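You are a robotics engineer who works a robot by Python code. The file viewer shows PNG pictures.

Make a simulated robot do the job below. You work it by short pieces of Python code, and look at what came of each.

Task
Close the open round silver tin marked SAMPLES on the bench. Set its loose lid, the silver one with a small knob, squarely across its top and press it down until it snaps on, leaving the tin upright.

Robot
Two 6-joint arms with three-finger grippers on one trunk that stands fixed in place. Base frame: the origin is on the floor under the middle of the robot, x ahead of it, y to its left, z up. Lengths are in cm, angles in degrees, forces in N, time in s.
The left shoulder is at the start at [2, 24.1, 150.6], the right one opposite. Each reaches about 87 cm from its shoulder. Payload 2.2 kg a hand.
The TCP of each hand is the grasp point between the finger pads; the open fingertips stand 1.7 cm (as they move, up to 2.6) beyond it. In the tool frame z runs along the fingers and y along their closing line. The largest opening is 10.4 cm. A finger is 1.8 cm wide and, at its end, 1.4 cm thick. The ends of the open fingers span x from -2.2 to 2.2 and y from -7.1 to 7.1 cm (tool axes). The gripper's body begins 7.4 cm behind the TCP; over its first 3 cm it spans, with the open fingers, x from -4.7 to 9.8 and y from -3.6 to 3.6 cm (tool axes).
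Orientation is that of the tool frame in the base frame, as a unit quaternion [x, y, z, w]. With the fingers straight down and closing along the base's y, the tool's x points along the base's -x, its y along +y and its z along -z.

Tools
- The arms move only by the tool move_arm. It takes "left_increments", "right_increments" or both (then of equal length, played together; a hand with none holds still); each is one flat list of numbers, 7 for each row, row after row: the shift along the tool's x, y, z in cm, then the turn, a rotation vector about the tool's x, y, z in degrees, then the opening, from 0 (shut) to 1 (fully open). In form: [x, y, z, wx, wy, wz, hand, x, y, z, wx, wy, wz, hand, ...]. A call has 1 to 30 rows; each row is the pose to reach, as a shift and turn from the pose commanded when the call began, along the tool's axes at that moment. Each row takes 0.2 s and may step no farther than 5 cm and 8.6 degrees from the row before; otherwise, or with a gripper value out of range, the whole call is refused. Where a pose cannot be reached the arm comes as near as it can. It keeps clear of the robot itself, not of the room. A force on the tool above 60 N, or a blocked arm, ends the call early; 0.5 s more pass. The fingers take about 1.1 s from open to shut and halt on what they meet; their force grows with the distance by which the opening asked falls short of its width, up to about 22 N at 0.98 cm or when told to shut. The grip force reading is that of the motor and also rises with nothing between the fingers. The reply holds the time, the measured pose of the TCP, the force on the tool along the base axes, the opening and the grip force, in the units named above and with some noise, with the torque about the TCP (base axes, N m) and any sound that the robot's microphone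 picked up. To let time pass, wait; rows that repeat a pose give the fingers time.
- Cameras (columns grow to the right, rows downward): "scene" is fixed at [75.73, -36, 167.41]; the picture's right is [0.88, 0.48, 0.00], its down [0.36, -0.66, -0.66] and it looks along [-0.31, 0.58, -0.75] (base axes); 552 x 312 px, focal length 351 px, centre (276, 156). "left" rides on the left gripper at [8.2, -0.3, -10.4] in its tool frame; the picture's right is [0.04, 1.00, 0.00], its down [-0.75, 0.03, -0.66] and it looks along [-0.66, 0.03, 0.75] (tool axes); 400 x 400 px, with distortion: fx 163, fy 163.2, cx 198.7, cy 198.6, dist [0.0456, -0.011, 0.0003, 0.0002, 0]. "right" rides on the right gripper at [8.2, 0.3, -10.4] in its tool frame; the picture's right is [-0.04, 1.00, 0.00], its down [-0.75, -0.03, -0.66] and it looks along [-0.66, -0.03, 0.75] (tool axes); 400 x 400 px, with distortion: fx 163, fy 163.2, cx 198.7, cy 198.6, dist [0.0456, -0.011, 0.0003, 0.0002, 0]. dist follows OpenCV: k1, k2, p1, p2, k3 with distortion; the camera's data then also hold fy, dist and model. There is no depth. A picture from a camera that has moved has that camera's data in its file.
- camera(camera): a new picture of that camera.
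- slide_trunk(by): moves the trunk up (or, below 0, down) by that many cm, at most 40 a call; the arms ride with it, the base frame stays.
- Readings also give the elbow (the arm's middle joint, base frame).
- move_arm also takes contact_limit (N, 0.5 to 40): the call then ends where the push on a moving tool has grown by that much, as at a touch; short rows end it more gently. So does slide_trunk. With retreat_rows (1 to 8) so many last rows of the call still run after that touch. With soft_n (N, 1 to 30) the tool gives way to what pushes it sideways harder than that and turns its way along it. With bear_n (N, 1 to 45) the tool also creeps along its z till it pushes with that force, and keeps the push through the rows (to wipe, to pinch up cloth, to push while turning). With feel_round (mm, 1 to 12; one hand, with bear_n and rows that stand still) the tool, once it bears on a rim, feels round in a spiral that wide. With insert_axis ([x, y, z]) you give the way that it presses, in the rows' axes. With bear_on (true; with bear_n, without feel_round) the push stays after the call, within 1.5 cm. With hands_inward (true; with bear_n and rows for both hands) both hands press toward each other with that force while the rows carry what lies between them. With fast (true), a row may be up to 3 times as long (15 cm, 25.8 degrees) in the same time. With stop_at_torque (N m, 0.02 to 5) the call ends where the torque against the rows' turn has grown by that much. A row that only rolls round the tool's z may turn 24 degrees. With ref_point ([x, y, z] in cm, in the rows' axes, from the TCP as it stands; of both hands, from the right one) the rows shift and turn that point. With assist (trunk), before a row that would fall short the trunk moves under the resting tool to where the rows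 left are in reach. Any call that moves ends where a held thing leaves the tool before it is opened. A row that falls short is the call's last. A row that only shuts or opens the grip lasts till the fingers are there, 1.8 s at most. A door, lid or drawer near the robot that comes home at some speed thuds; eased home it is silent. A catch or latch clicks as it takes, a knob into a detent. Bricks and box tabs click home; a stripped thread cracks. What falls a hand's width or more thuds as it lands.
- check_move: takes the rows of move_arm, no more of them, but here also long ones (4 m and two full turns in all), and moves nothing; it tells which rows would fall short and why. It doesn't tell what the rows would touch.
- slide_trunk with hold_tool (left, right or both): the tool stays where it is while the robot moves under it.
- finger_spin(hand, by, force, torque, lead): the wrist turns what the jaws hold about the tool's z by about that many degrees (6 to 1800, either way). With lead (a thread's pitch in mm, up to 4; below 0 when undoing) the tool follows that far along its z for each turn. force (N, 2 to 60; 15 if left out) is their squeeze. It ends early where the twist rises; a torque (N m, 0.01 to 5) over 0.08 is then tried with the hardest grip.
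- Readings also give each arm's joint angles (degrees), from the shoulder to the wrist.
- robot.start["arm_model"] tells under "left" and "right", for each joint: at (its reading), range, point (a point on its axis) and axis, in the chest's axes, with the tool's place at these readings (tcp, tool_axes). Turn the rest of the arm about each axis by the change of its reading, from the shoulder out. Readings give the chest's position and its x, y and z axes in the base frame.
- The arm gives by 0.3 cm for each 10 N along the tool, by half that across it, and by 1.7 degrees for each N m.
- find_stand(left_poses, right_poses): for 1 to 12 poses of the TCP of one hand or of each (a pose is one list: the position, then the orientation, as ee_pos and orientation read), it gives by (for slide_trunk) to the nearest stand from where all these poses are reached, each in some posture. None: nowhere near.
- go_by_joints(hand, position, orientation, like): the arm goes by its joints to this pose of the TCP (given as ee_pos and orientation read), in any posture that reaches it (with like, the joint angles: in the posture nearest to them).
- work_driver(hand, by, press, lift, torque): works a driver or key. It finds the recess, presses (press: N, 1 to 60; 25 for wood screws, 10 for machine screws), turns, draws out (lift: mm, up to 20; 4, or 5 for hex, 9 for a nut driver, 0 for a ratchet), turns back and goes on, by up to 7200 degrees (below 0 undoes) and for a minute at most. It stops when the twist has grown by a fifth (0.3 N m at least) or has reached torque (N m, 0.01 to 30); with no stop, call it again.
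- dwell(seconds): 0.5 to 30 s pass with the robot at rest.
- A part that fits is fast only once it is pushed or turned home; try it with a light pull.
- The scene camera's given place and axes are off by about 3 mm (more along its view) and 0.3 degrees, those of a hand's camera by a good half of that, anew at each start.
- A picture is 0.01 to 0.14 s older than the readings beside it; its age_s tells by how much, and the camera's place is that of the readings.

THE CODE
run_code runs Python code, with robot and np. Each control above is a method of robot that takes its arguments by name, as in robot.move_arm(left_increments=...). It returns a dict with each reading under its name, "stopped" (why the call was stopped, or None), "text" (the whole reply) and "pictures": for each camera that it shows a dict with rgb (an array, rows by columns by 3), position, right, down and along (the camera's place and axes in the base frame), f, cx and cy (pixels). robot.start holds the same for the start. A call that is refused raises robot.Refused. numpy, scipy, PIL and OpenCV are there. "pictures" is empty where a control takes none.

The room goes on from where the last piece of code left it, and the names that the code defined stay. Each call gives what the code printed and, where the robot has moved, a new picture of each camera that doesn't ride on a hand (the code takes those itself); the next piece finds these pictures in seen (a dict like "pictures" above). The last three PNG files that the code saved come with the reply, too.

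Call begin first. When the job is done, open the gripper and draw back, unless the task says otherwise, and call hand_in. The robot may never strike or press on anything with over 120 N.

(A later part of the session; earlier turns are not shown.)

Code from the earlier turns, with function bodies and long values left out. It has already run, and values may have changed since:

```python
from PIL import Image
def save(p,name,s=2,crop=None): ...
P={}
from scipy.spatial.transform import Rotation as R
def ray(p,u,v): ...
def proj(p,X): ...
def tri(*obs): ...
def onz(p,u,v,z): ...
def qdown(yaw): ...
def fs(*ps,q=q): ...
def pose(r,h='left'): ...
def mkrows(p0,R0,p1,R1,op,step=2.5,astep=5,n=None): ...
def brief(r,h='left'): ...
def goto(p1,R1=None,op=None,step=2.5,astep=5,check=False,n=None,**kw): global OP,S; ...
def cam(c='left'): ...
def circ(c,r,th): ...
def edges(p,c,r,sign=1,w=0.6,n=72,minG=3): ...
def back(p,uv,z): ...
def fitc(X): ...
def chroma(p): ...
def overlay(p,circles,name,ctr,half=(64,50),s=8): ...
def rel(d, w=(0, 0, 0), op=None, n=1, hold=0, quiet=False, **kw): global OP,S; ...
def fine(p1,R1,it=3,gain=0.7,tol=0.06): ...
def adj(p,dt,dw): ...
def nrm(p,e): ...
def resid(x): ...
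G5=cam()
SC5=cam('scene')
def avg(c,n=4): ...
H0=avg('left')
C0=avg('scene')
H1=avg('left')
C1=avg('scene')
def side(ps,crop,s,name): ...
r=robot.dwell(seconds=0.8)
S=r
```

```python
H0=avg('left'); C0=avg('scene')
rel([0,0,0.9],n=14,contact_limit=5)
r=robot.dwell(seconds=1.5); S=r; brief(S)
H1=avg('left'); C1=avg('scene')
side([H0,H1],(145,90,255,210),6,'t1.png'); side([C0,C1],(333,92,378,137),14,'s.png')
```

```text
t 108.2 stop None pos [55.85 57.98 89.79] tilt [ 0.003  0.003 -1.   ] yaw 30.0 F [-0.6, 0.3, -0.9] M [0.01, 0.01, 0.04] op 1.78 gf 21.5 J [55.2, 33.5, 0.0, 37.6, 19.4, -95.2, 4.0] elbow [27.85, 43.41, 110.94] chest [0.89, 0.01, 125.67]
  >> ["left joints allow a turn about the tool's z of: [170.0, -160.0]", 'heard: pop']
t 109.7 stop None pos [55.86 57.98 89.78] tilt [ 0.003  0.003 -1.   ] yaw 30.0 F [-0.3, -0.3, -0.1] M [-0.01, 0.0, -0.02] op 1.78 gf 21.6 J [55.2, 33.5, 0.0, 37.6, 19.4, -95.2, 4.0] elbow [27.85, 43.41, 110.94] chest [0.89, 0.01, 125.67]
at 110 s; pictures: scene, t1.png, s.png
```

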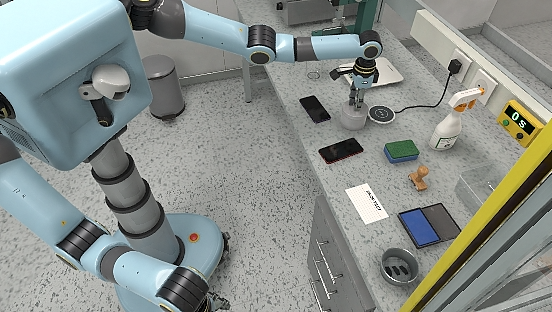

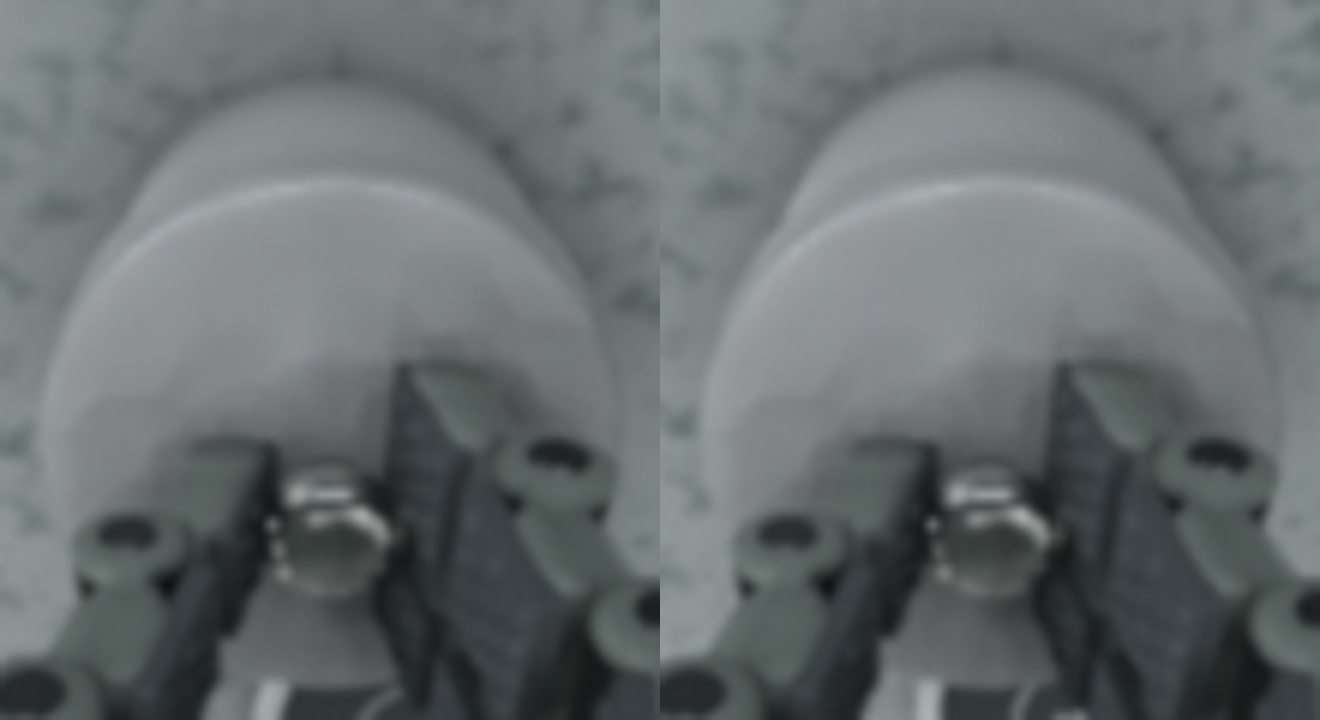

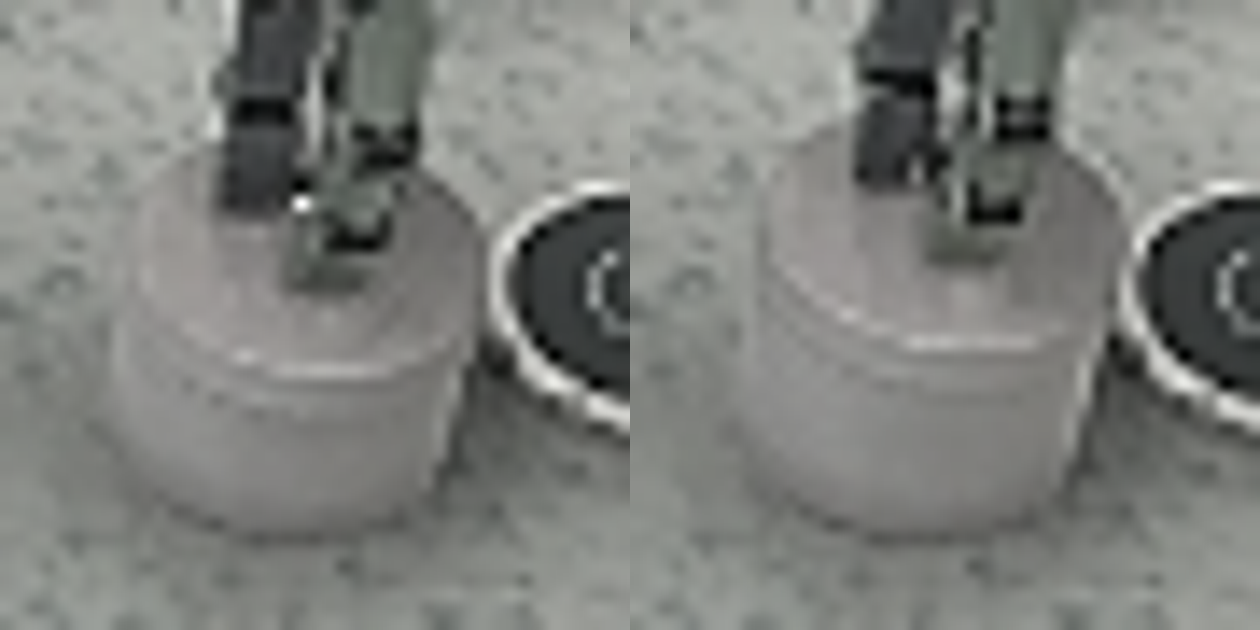

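```python
rel([0,-0.04,-0.45],n=5,hold=1,contact_limit=4)
rel([0,0,-1.0],n=20,contact_limit=6)
r=robot.dwell(seconds=1.0); S=r; brief(S)
H2=avg('left'); C2=avg('scene')
side([H0,H2],(145,90,255,210),6,'t1.png'); side([C0,C2],(333,92,378,137),14,'s.png')
```

```text
t 111.1 stop None pos [55.81 58.03 89.44] tilt [ 0.002  0.001 -1.   ] yaw 30.0 F [-0.5, 0.0, 0.0] M [0.0, 0.02, -0.02] op 1.78 gf 22.0 J [55.3, 33.3, 0.0, 36.7, 19.2, -94.5, 3.8] elbow [27.73, 42.87, 111.3] chest [0.88, 0.01, 125.67]
  >> ["left joints allow a turn about the tool's z of: [170.0, -160.0]"]
t 115.0 stop stopped in row 17 (left hand): the force on the tool changed by as much as was asked; the commanded pose now lies on the row's line, as far along as the tool got pos [55.81 57.77 89.02] tilt [ 0.003  0.003 -1.   ] yaw 30.0 F [0.1, -1.1, 0.3] M [0.08, 0.04, -0.02] op 1.78 gf 22.1 J [55.0, 33.2, 0.0, 36.5, 19.2, -93.9, 3.8] elbow [27.74, 42.75, 111.0] chest [0.87, -0.01, 125.67]
  >> ["left joints allow a turn about the tool's z of: [170.0, -160.0]", 'heard: snap', "stopped in row 17 (left hand): the force on the tool changed by as much as was asked; the commanded pose now lies on the row's line, as far along as the tool got"]
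t 116.0 stop None pos [55.81 57.77 89.02] tilt [ 0.003  0.003 -1.   ] yaw 30.0 F [-0.1, 1.1, 1.7] M [0.05, 0.06, 0.01] op 1.78 gf 21.3 J [54.9, 33.2, 0.0, 36.6, 19.2, -93.9, 3.9] elbow [27.74, 42.75, 111.0] chest [0.87, 0.0, 125.68]
at 116 s; pictures: scene, t1.png, s.png
```

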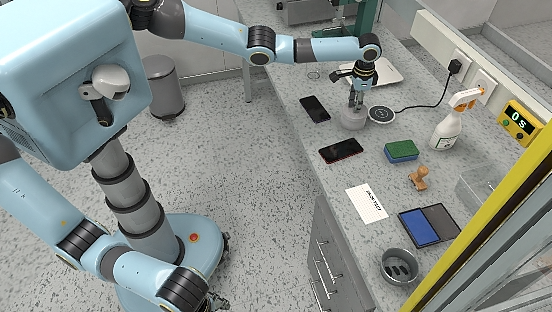

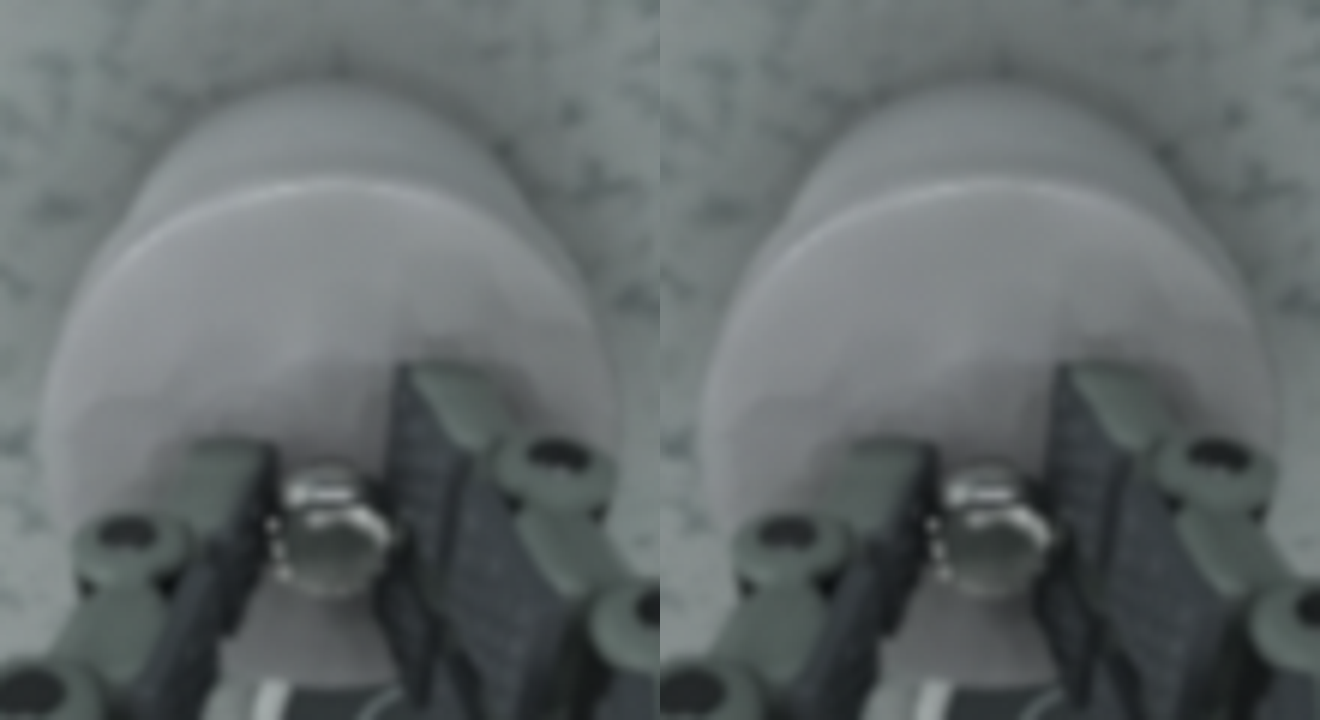

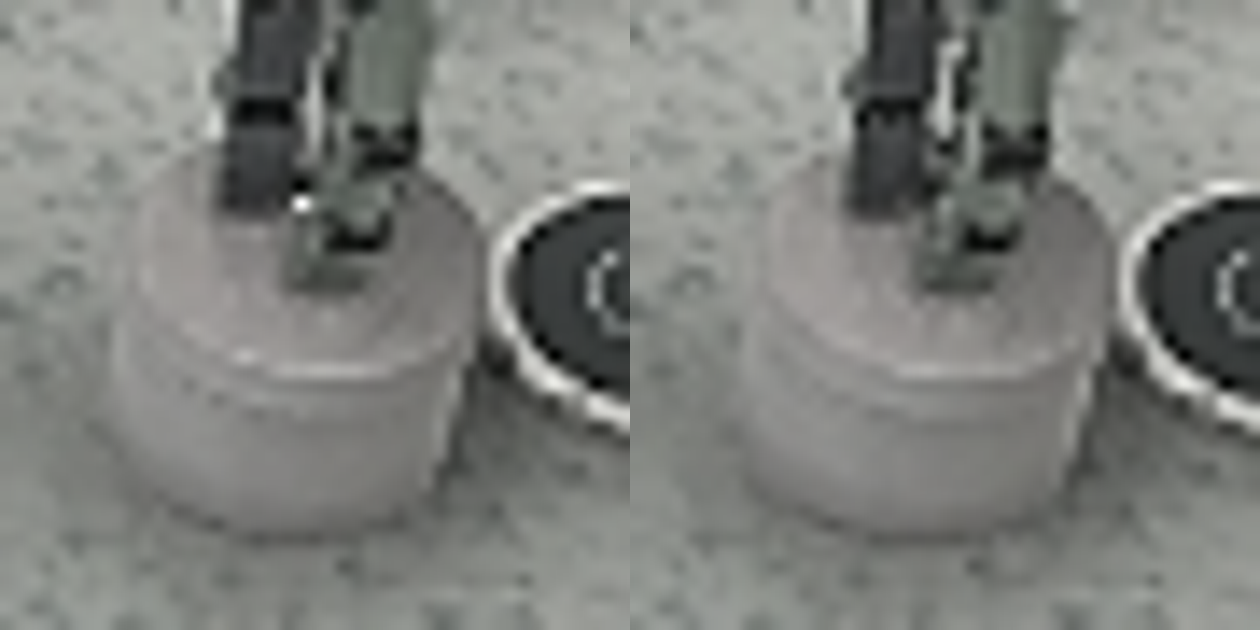

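```python
rel([0,0,0],op=0.15,hold=2)
rel([0,0,0],op=0.30,hold=3)
assert S['left_opening']>2.8
rel([0,0,1.0],n=4)
rel([0,0,4.0],n=5)
r=robot.dwell(seconds=1.0); S=r; brief(S)
H3=avg('left'); C3=avg('scene')
save(H3,'t1.png',5,(110,70,310,270)); side([C2,C3],(333,92,378,137),14,'s.png')
```

```text
t 116.8 stop None pos [55.79 57.74 89.03] tilt [-0.003  0.003 -1.   ] yaw 30.0 F [1.7, 0.0, 1.0] M [0.07, 0.02, -0.01] op 1.85 gf 3.6 J [54.7, 33.2, 0.0, 37.0, 19.2, -94.1, 4.0] elbow [27.64, 42.84, 110.92] chest [0.89, 0.0, 125.67]
  >> ["left joints allow a turn about the tool's z of: [170.0, -160.0]"]
t 118.0 stop None pos [55.78 57.75 89.05] tilt [-0.002  0.001 -1.   ] yaw 30.0 F [-1.4, 0.7, 1.7] M [-0.06, -0.02, -0.07] op 3.12 gf 0.1 J [54.9, 33.1, 0.0, 36.6, 19.1, -94.0, 3.8] elbow [27.58, 43.01, 110.91] chest [0.85, 0.0, 125.67]
  >> ["left joints allow a turn about the tool's z of: [170.0, -160.0]"]
t 119.1 stop None pos [55.89 57.96 89.87] tilt [-0.003  0.003 -1.   ] yaw 30.0 F [-0.3, 0.3, -0.1] M [0.05, -0.04, 0.01] op 3.14 gf 0.0 J [55.0, 33.5, 0.0, 38.0, 19.3, -95.5, 4.1] elbow [27.57, 42.87, 111.04] chest [0.88, 0.0, 125.68]
  >> ["left joints allow a turn about the tool's z of: [170.0, -160.0]"]
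t 120.5 stop None pos [55.9  58.02 94.  ] tilt [-0.001  0.004 -1.   ] yaw 30.0 F [-1.0, 0.5, -0.2] M [0.0, -0.03, 0.01] op 3.14 gf 0.0 J [56.1, 34.6, 0.0, 43.1, 19.7, -101.4, 5.0] elbow [27.77, 43.64, 111.6] chest [0.89, 0.01, 125.67]
  >> ["left joints allow a turn about the tool's z of: [170.0, -160.0]"]
t 121.5 stop None pos [55.87 58.02 93.96] tilt [-0.003  0.003 -1.   ] yaw 30.0 F [-0.2, -0.1, -0.1] M [0.02, -0.01, 0.01] op 3.14 gf 0.0 J [56.0, 34.6, 0.0, 43.2, 19.7, -101.5, 5.0] elbow [27.68, 43.74, 111.41] chest [0.88, 0.01, 125.67]
at 122 s; pictures: scene, t1.png, s.png
```

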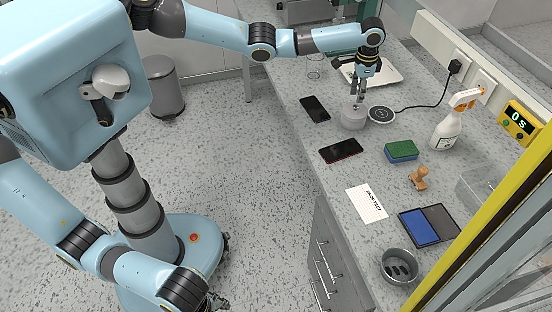

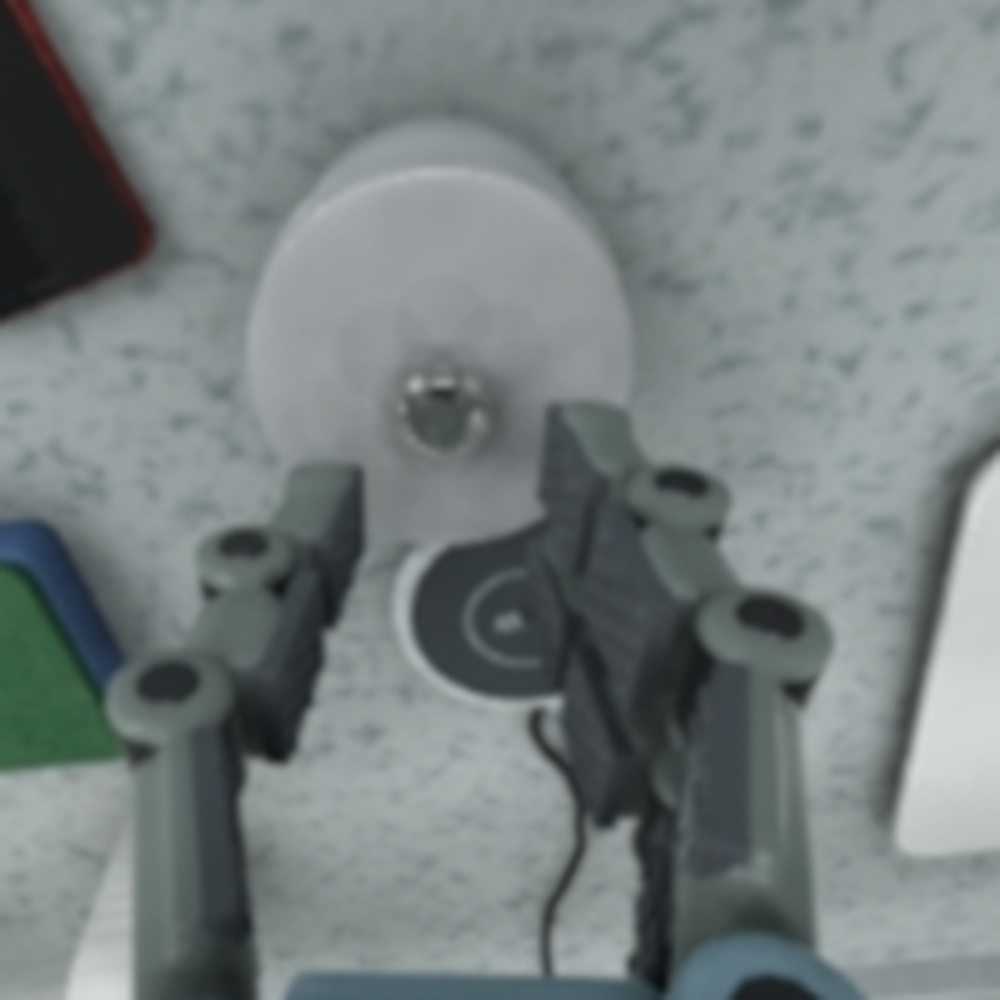

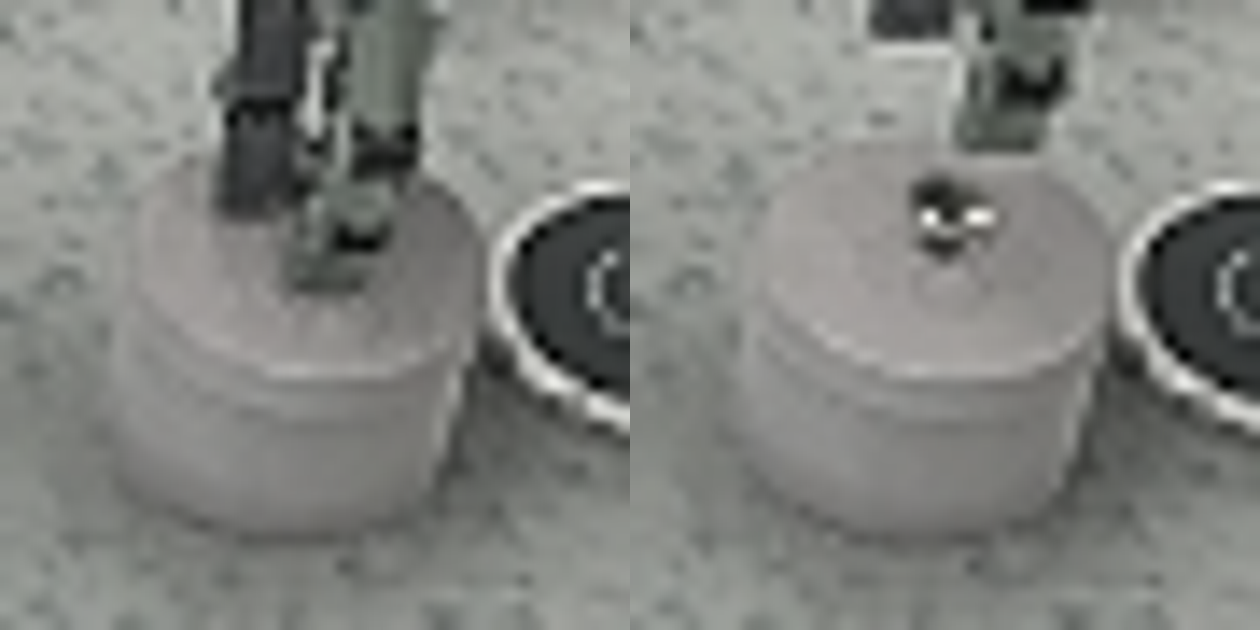

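```python
k=onz(H3,110+443/5-.5,70+410/5-.5,87.25); print(k)
rel([0,0,0],op=0.0,hold=2)
fine([55.8,57.8,91.6],qdown(30),it=2,gain=0.9)
rel([0,0,-1.8],n=30,contact_limit=10)
r=robot.dwell(seconds=0.8); S=r; brief(S)
rel([0,0,3.5],n=7)
H4=avg('left'); C4=avg('scene')
save(H4,'t1.png',5,(110,70,310,270)); side([C3,C4],(333,92,378,137),14,'s.png')
```

```text
[55.62336654 57.86463485 87.25      ]
t 122.7 stop None pos [55.91 58.03 94.  ] tilt [-0.003  0.003 -1.   ] yaw 30.0 F [-0.3, -0.7, 0.2] M [-0.02, 0.01, -0.01] op 0.0 gf 15.8 J [56.3, 34.5, 0.0, 42.9, 19.5, -101.4, 4.9] elbow [27.59, 43.39, 111.77] chest [0.88, 0.01, 125.67]
  >> ["left joints allow a turn about the tool's z of: [170.0, -160.0]"]
t 123.9 stop None pos [55.7  57.74 91.72] tilt [-0.003  0.003 -1.   ] yaw 30.0 F [-0.3, 0.8, 0.1] M [0.01, -0.04, 0.02] op 0.0 gf 15.3 J [54.7, 33.9, 0.0, 41.5, 19.8, -98.6, 5.0] elbow [27.41, 43.5, 110.7] chest [0.88, 0.01, 125.67]
  >> ["left joints allow a turn about the tool's z of: [170.0, -160.0]"]
t 130.1 stop None pos [55.77 57.72 90.39] tilt [-0.001  0.004 -1.   ] yaw 30.0 F [-1.5, 0.6, 7.5] M [-0.05, -0.01, -0.01] op 0.0 gf 16.0 J [54.6, 33.6, 0.0, 39.6, 19.6, -96.5, 4.6] elbow [27.44, 43.26, 110.71] chest [0.81, -0.14, 125.78]
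  >> ["left joints allow a turn about the tool's z of: [170.0, -160.0]"]
t 130.9 stop None pos [55.78 57.73 90.39] tilt [-0.001  0.002 -1.   ] yaw 30.0 F [-2.9, -0.4, 8.7] M [-0.05, 0.01, 0.01] op 0.0 gf 16.2 J [54.6, 33.6, 0.0, 39.5, 19.6, -96.5, 4.6] elbow [27.32, 43.01, 110.9] chest [0.81, -0.15, 125.78]
t 132.7 stop None pos [55.82 57.66 93.55] tilt [-0.003  0.003 -1.   ] yaw 30.0 F [-0.1, 0.2, -0.2] M [-0.03, 0.03, 0.01] op 0.0 gf 15.3 J [55.4, 34.4, 0.0, 43.5, 19.9, -101.2, 5.3] elbow [27.52, 43.54, 111.23] chest [0.92, 0.05, 125.83]
  >> ["left joints allow a turn about the tool's z of: [170.0, -160.0]"]
at 133 s; pictures: scene, t1.png, s.png
```

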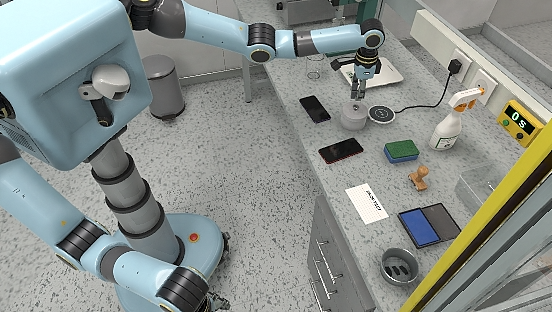

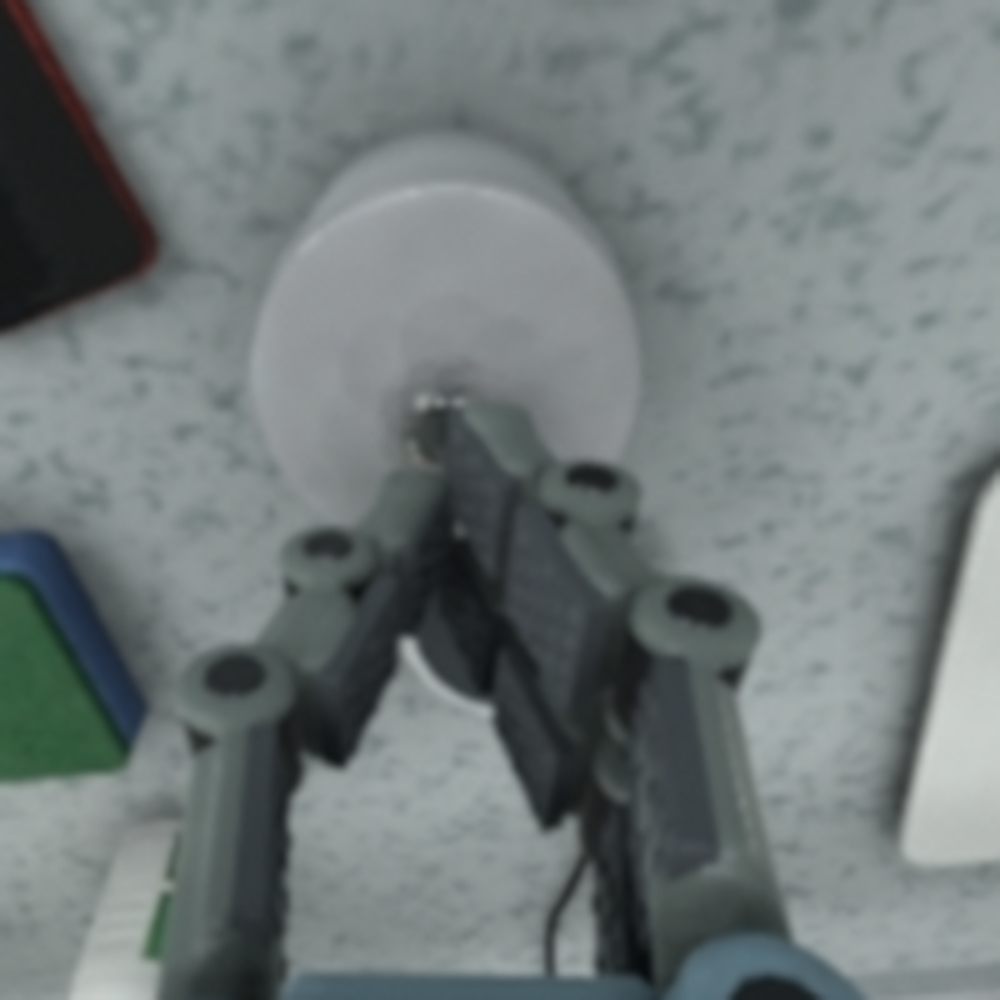

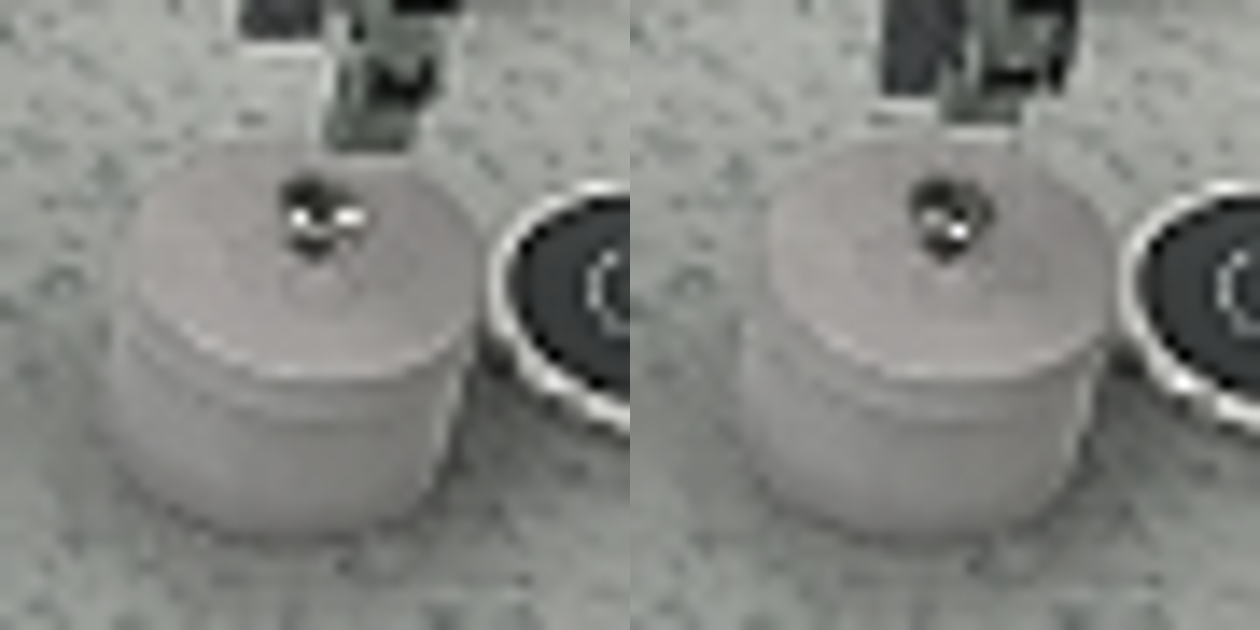

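```python
rel([0,0,2.0],n=3)
rel([0,0,0],op=1.0,hold=2)
u=np.array([np.cos(np.radians(35)),np.sin(np.radians(35)),0]); ax=np.cross([0,0,-1],u)
Rt=R.from_rotvec(ax*np.radians(35))*qdown(35)
c=goto([50,53,97],Rt,check=True)
if 'every row is in reach' in c['text']:
    goto([50,53,97],Rt,step=1.5,astep=4)
V3=avg('left'); uv=proj(V3,[55.8,57.9,84])[0].astype(int)
Image.fromarray(V3['rgb']).crop((uv[0]-60,uv[1]-55,uv[0]+60,uv[1]+55)).resize((960,880),Image.BICUBIC).rotate(180).save('t1.png')
C5=avg('scene'); side([P['scene'],C5],(280,30,500,300),3,'s.png')
```

```text
t 133.7 stop None pos [55.69 57.83 95.52] tilt [-0.003  0.003 -1.   ] yaw 30.0 F [0.0, -1.0, 0.6] M [-0.02, -0.01, 0.04] op 0.0 gf 15.9 J [56.4, 34.9, 0.0, 45.3, 19.9, -103.8, 5.5] elbow [27.34, 43.57, 111.67] chest [0.92, 0.06, 125.82]
  >> ["left joints allow a turn about the tool's z of: [170.0, -160.0]"]
t 135.2 stop None pos [55.62 57.79 95.54] tilt [-0.005  0.003 -1.   ] yaw 30.0 F [-0.6, -0.3, -0.2] M [-0.02, 0.01, -0.01] op 10.39 gf 0.1 J [56.3, 34.9, 0.0, 45.4, 20.0, -104.0, 5.5] elbow [27.67, 43.86, 111.87] chest [0.92, 0.06, 125.82]
  >> ["left joints allow a turn about the tool's z of: [170.0, -160.0]"]
every row is in reach
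t 137.5 stop None pos [50.24 52.96 96.93] tilt [ 0.472  0.324 -0.82 ] yaw 35.0 F [-0.2, -0.4, -0.7] M [-0.01, -0.02, -0.04] op 10.39 gf 0.0 J [13.1, 50.0, 0.0, 105.7, 28.5, -86.0, 43.9] elbow [10.07, 50.33, 104.4] chest [0.91, 0.06, 125.83]
  >> ["left joints allow a turn about the tool's z of: [210.0, -120.0]"]
at 137 s; pictures: scene, t1.png, s.png
```

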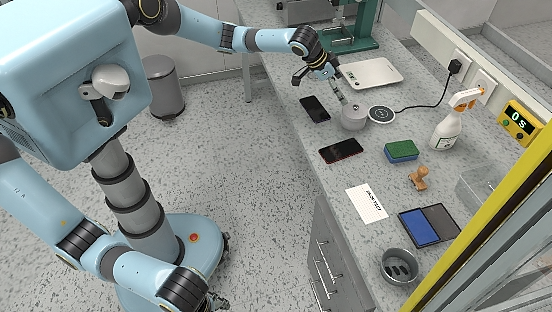

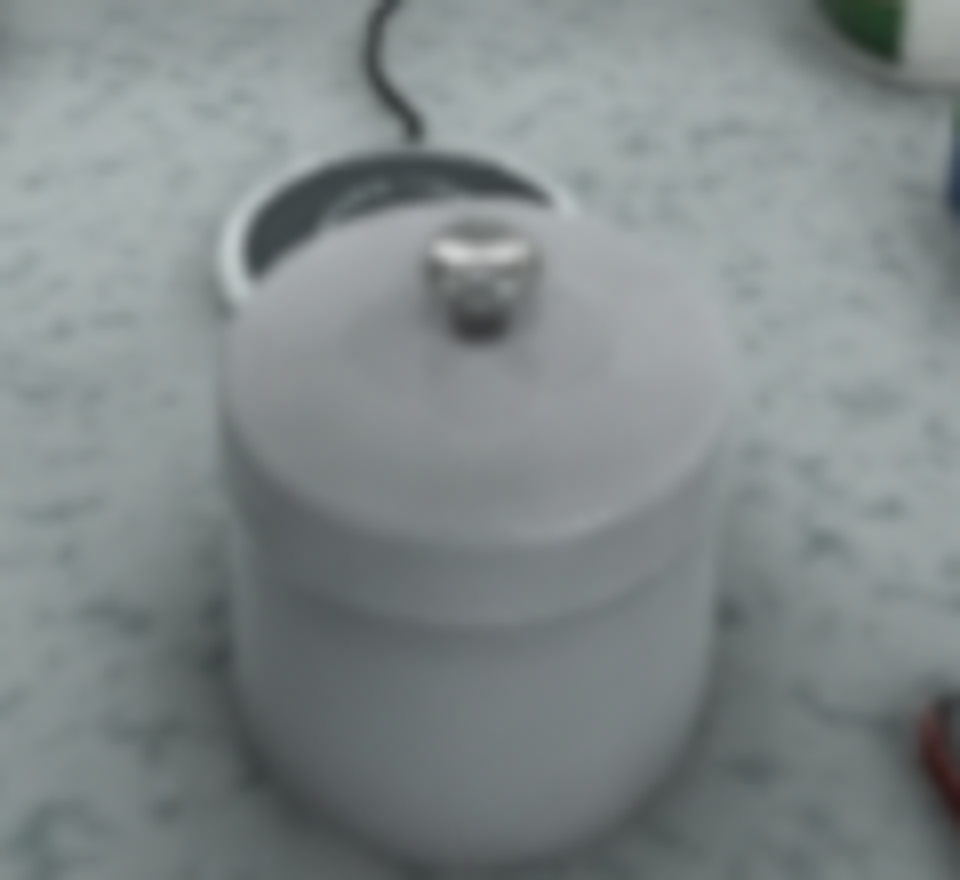

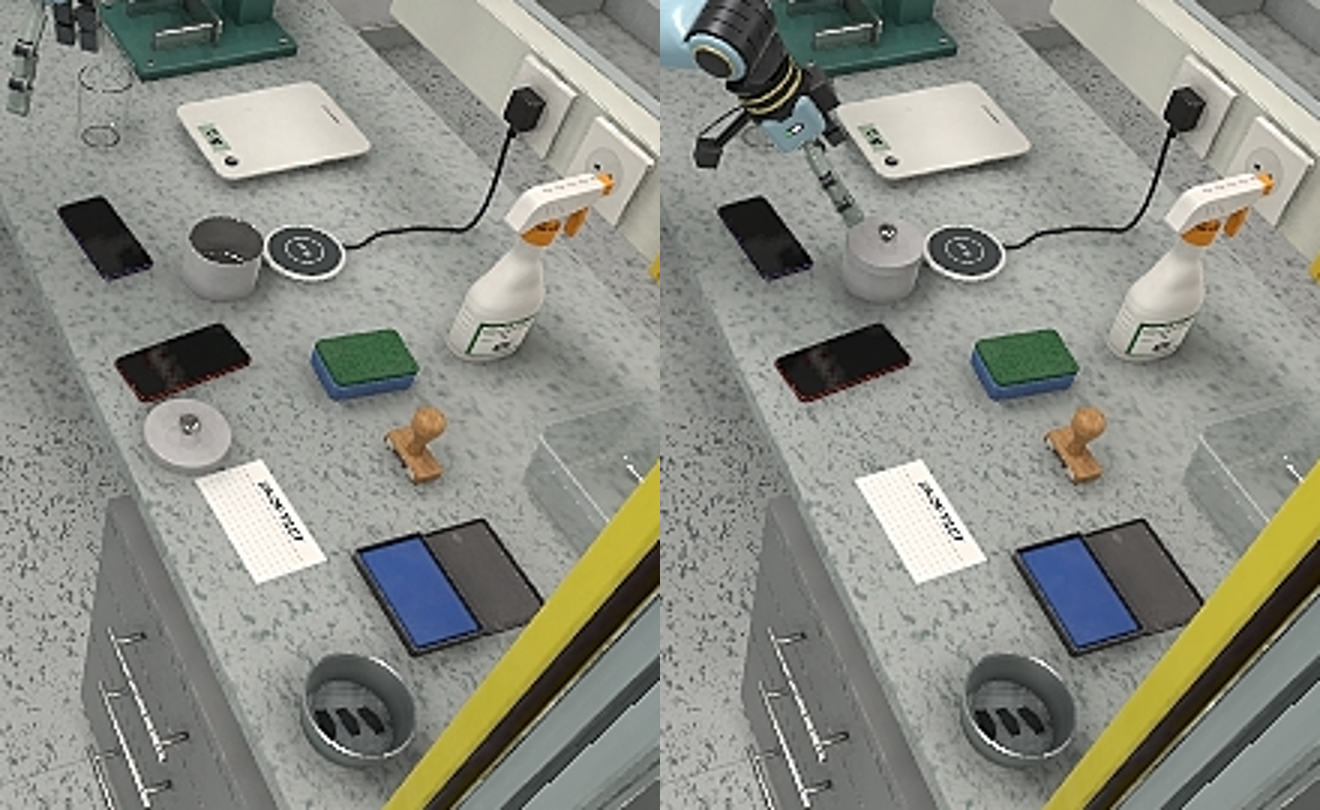

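```python
S=robot.slide_trunk(by=12); brief(S)
```

```text
t 139.5 stop None pos [ 50.19  53.07 108.99] tilt [ 0.471  0.326 -0.819] yaw 34.9 F [-0.7, 0.6, -0.5] M [-0.01, 0.0, 0.0] op 10.39 gf 0.0 J [13.2, 48.4, 0.0, 104.4, 27.4, -86.6, 42.4] elbow [10.32, 49.55, 116.19] chest [0.3, -0.11, 137.6]
at 139 s; pictures: scene
```

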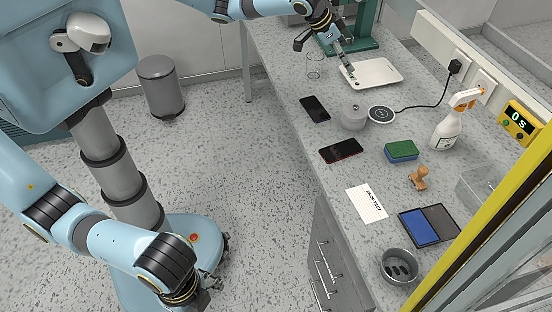

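Request:
hand_in()

```text
Handed in.
```

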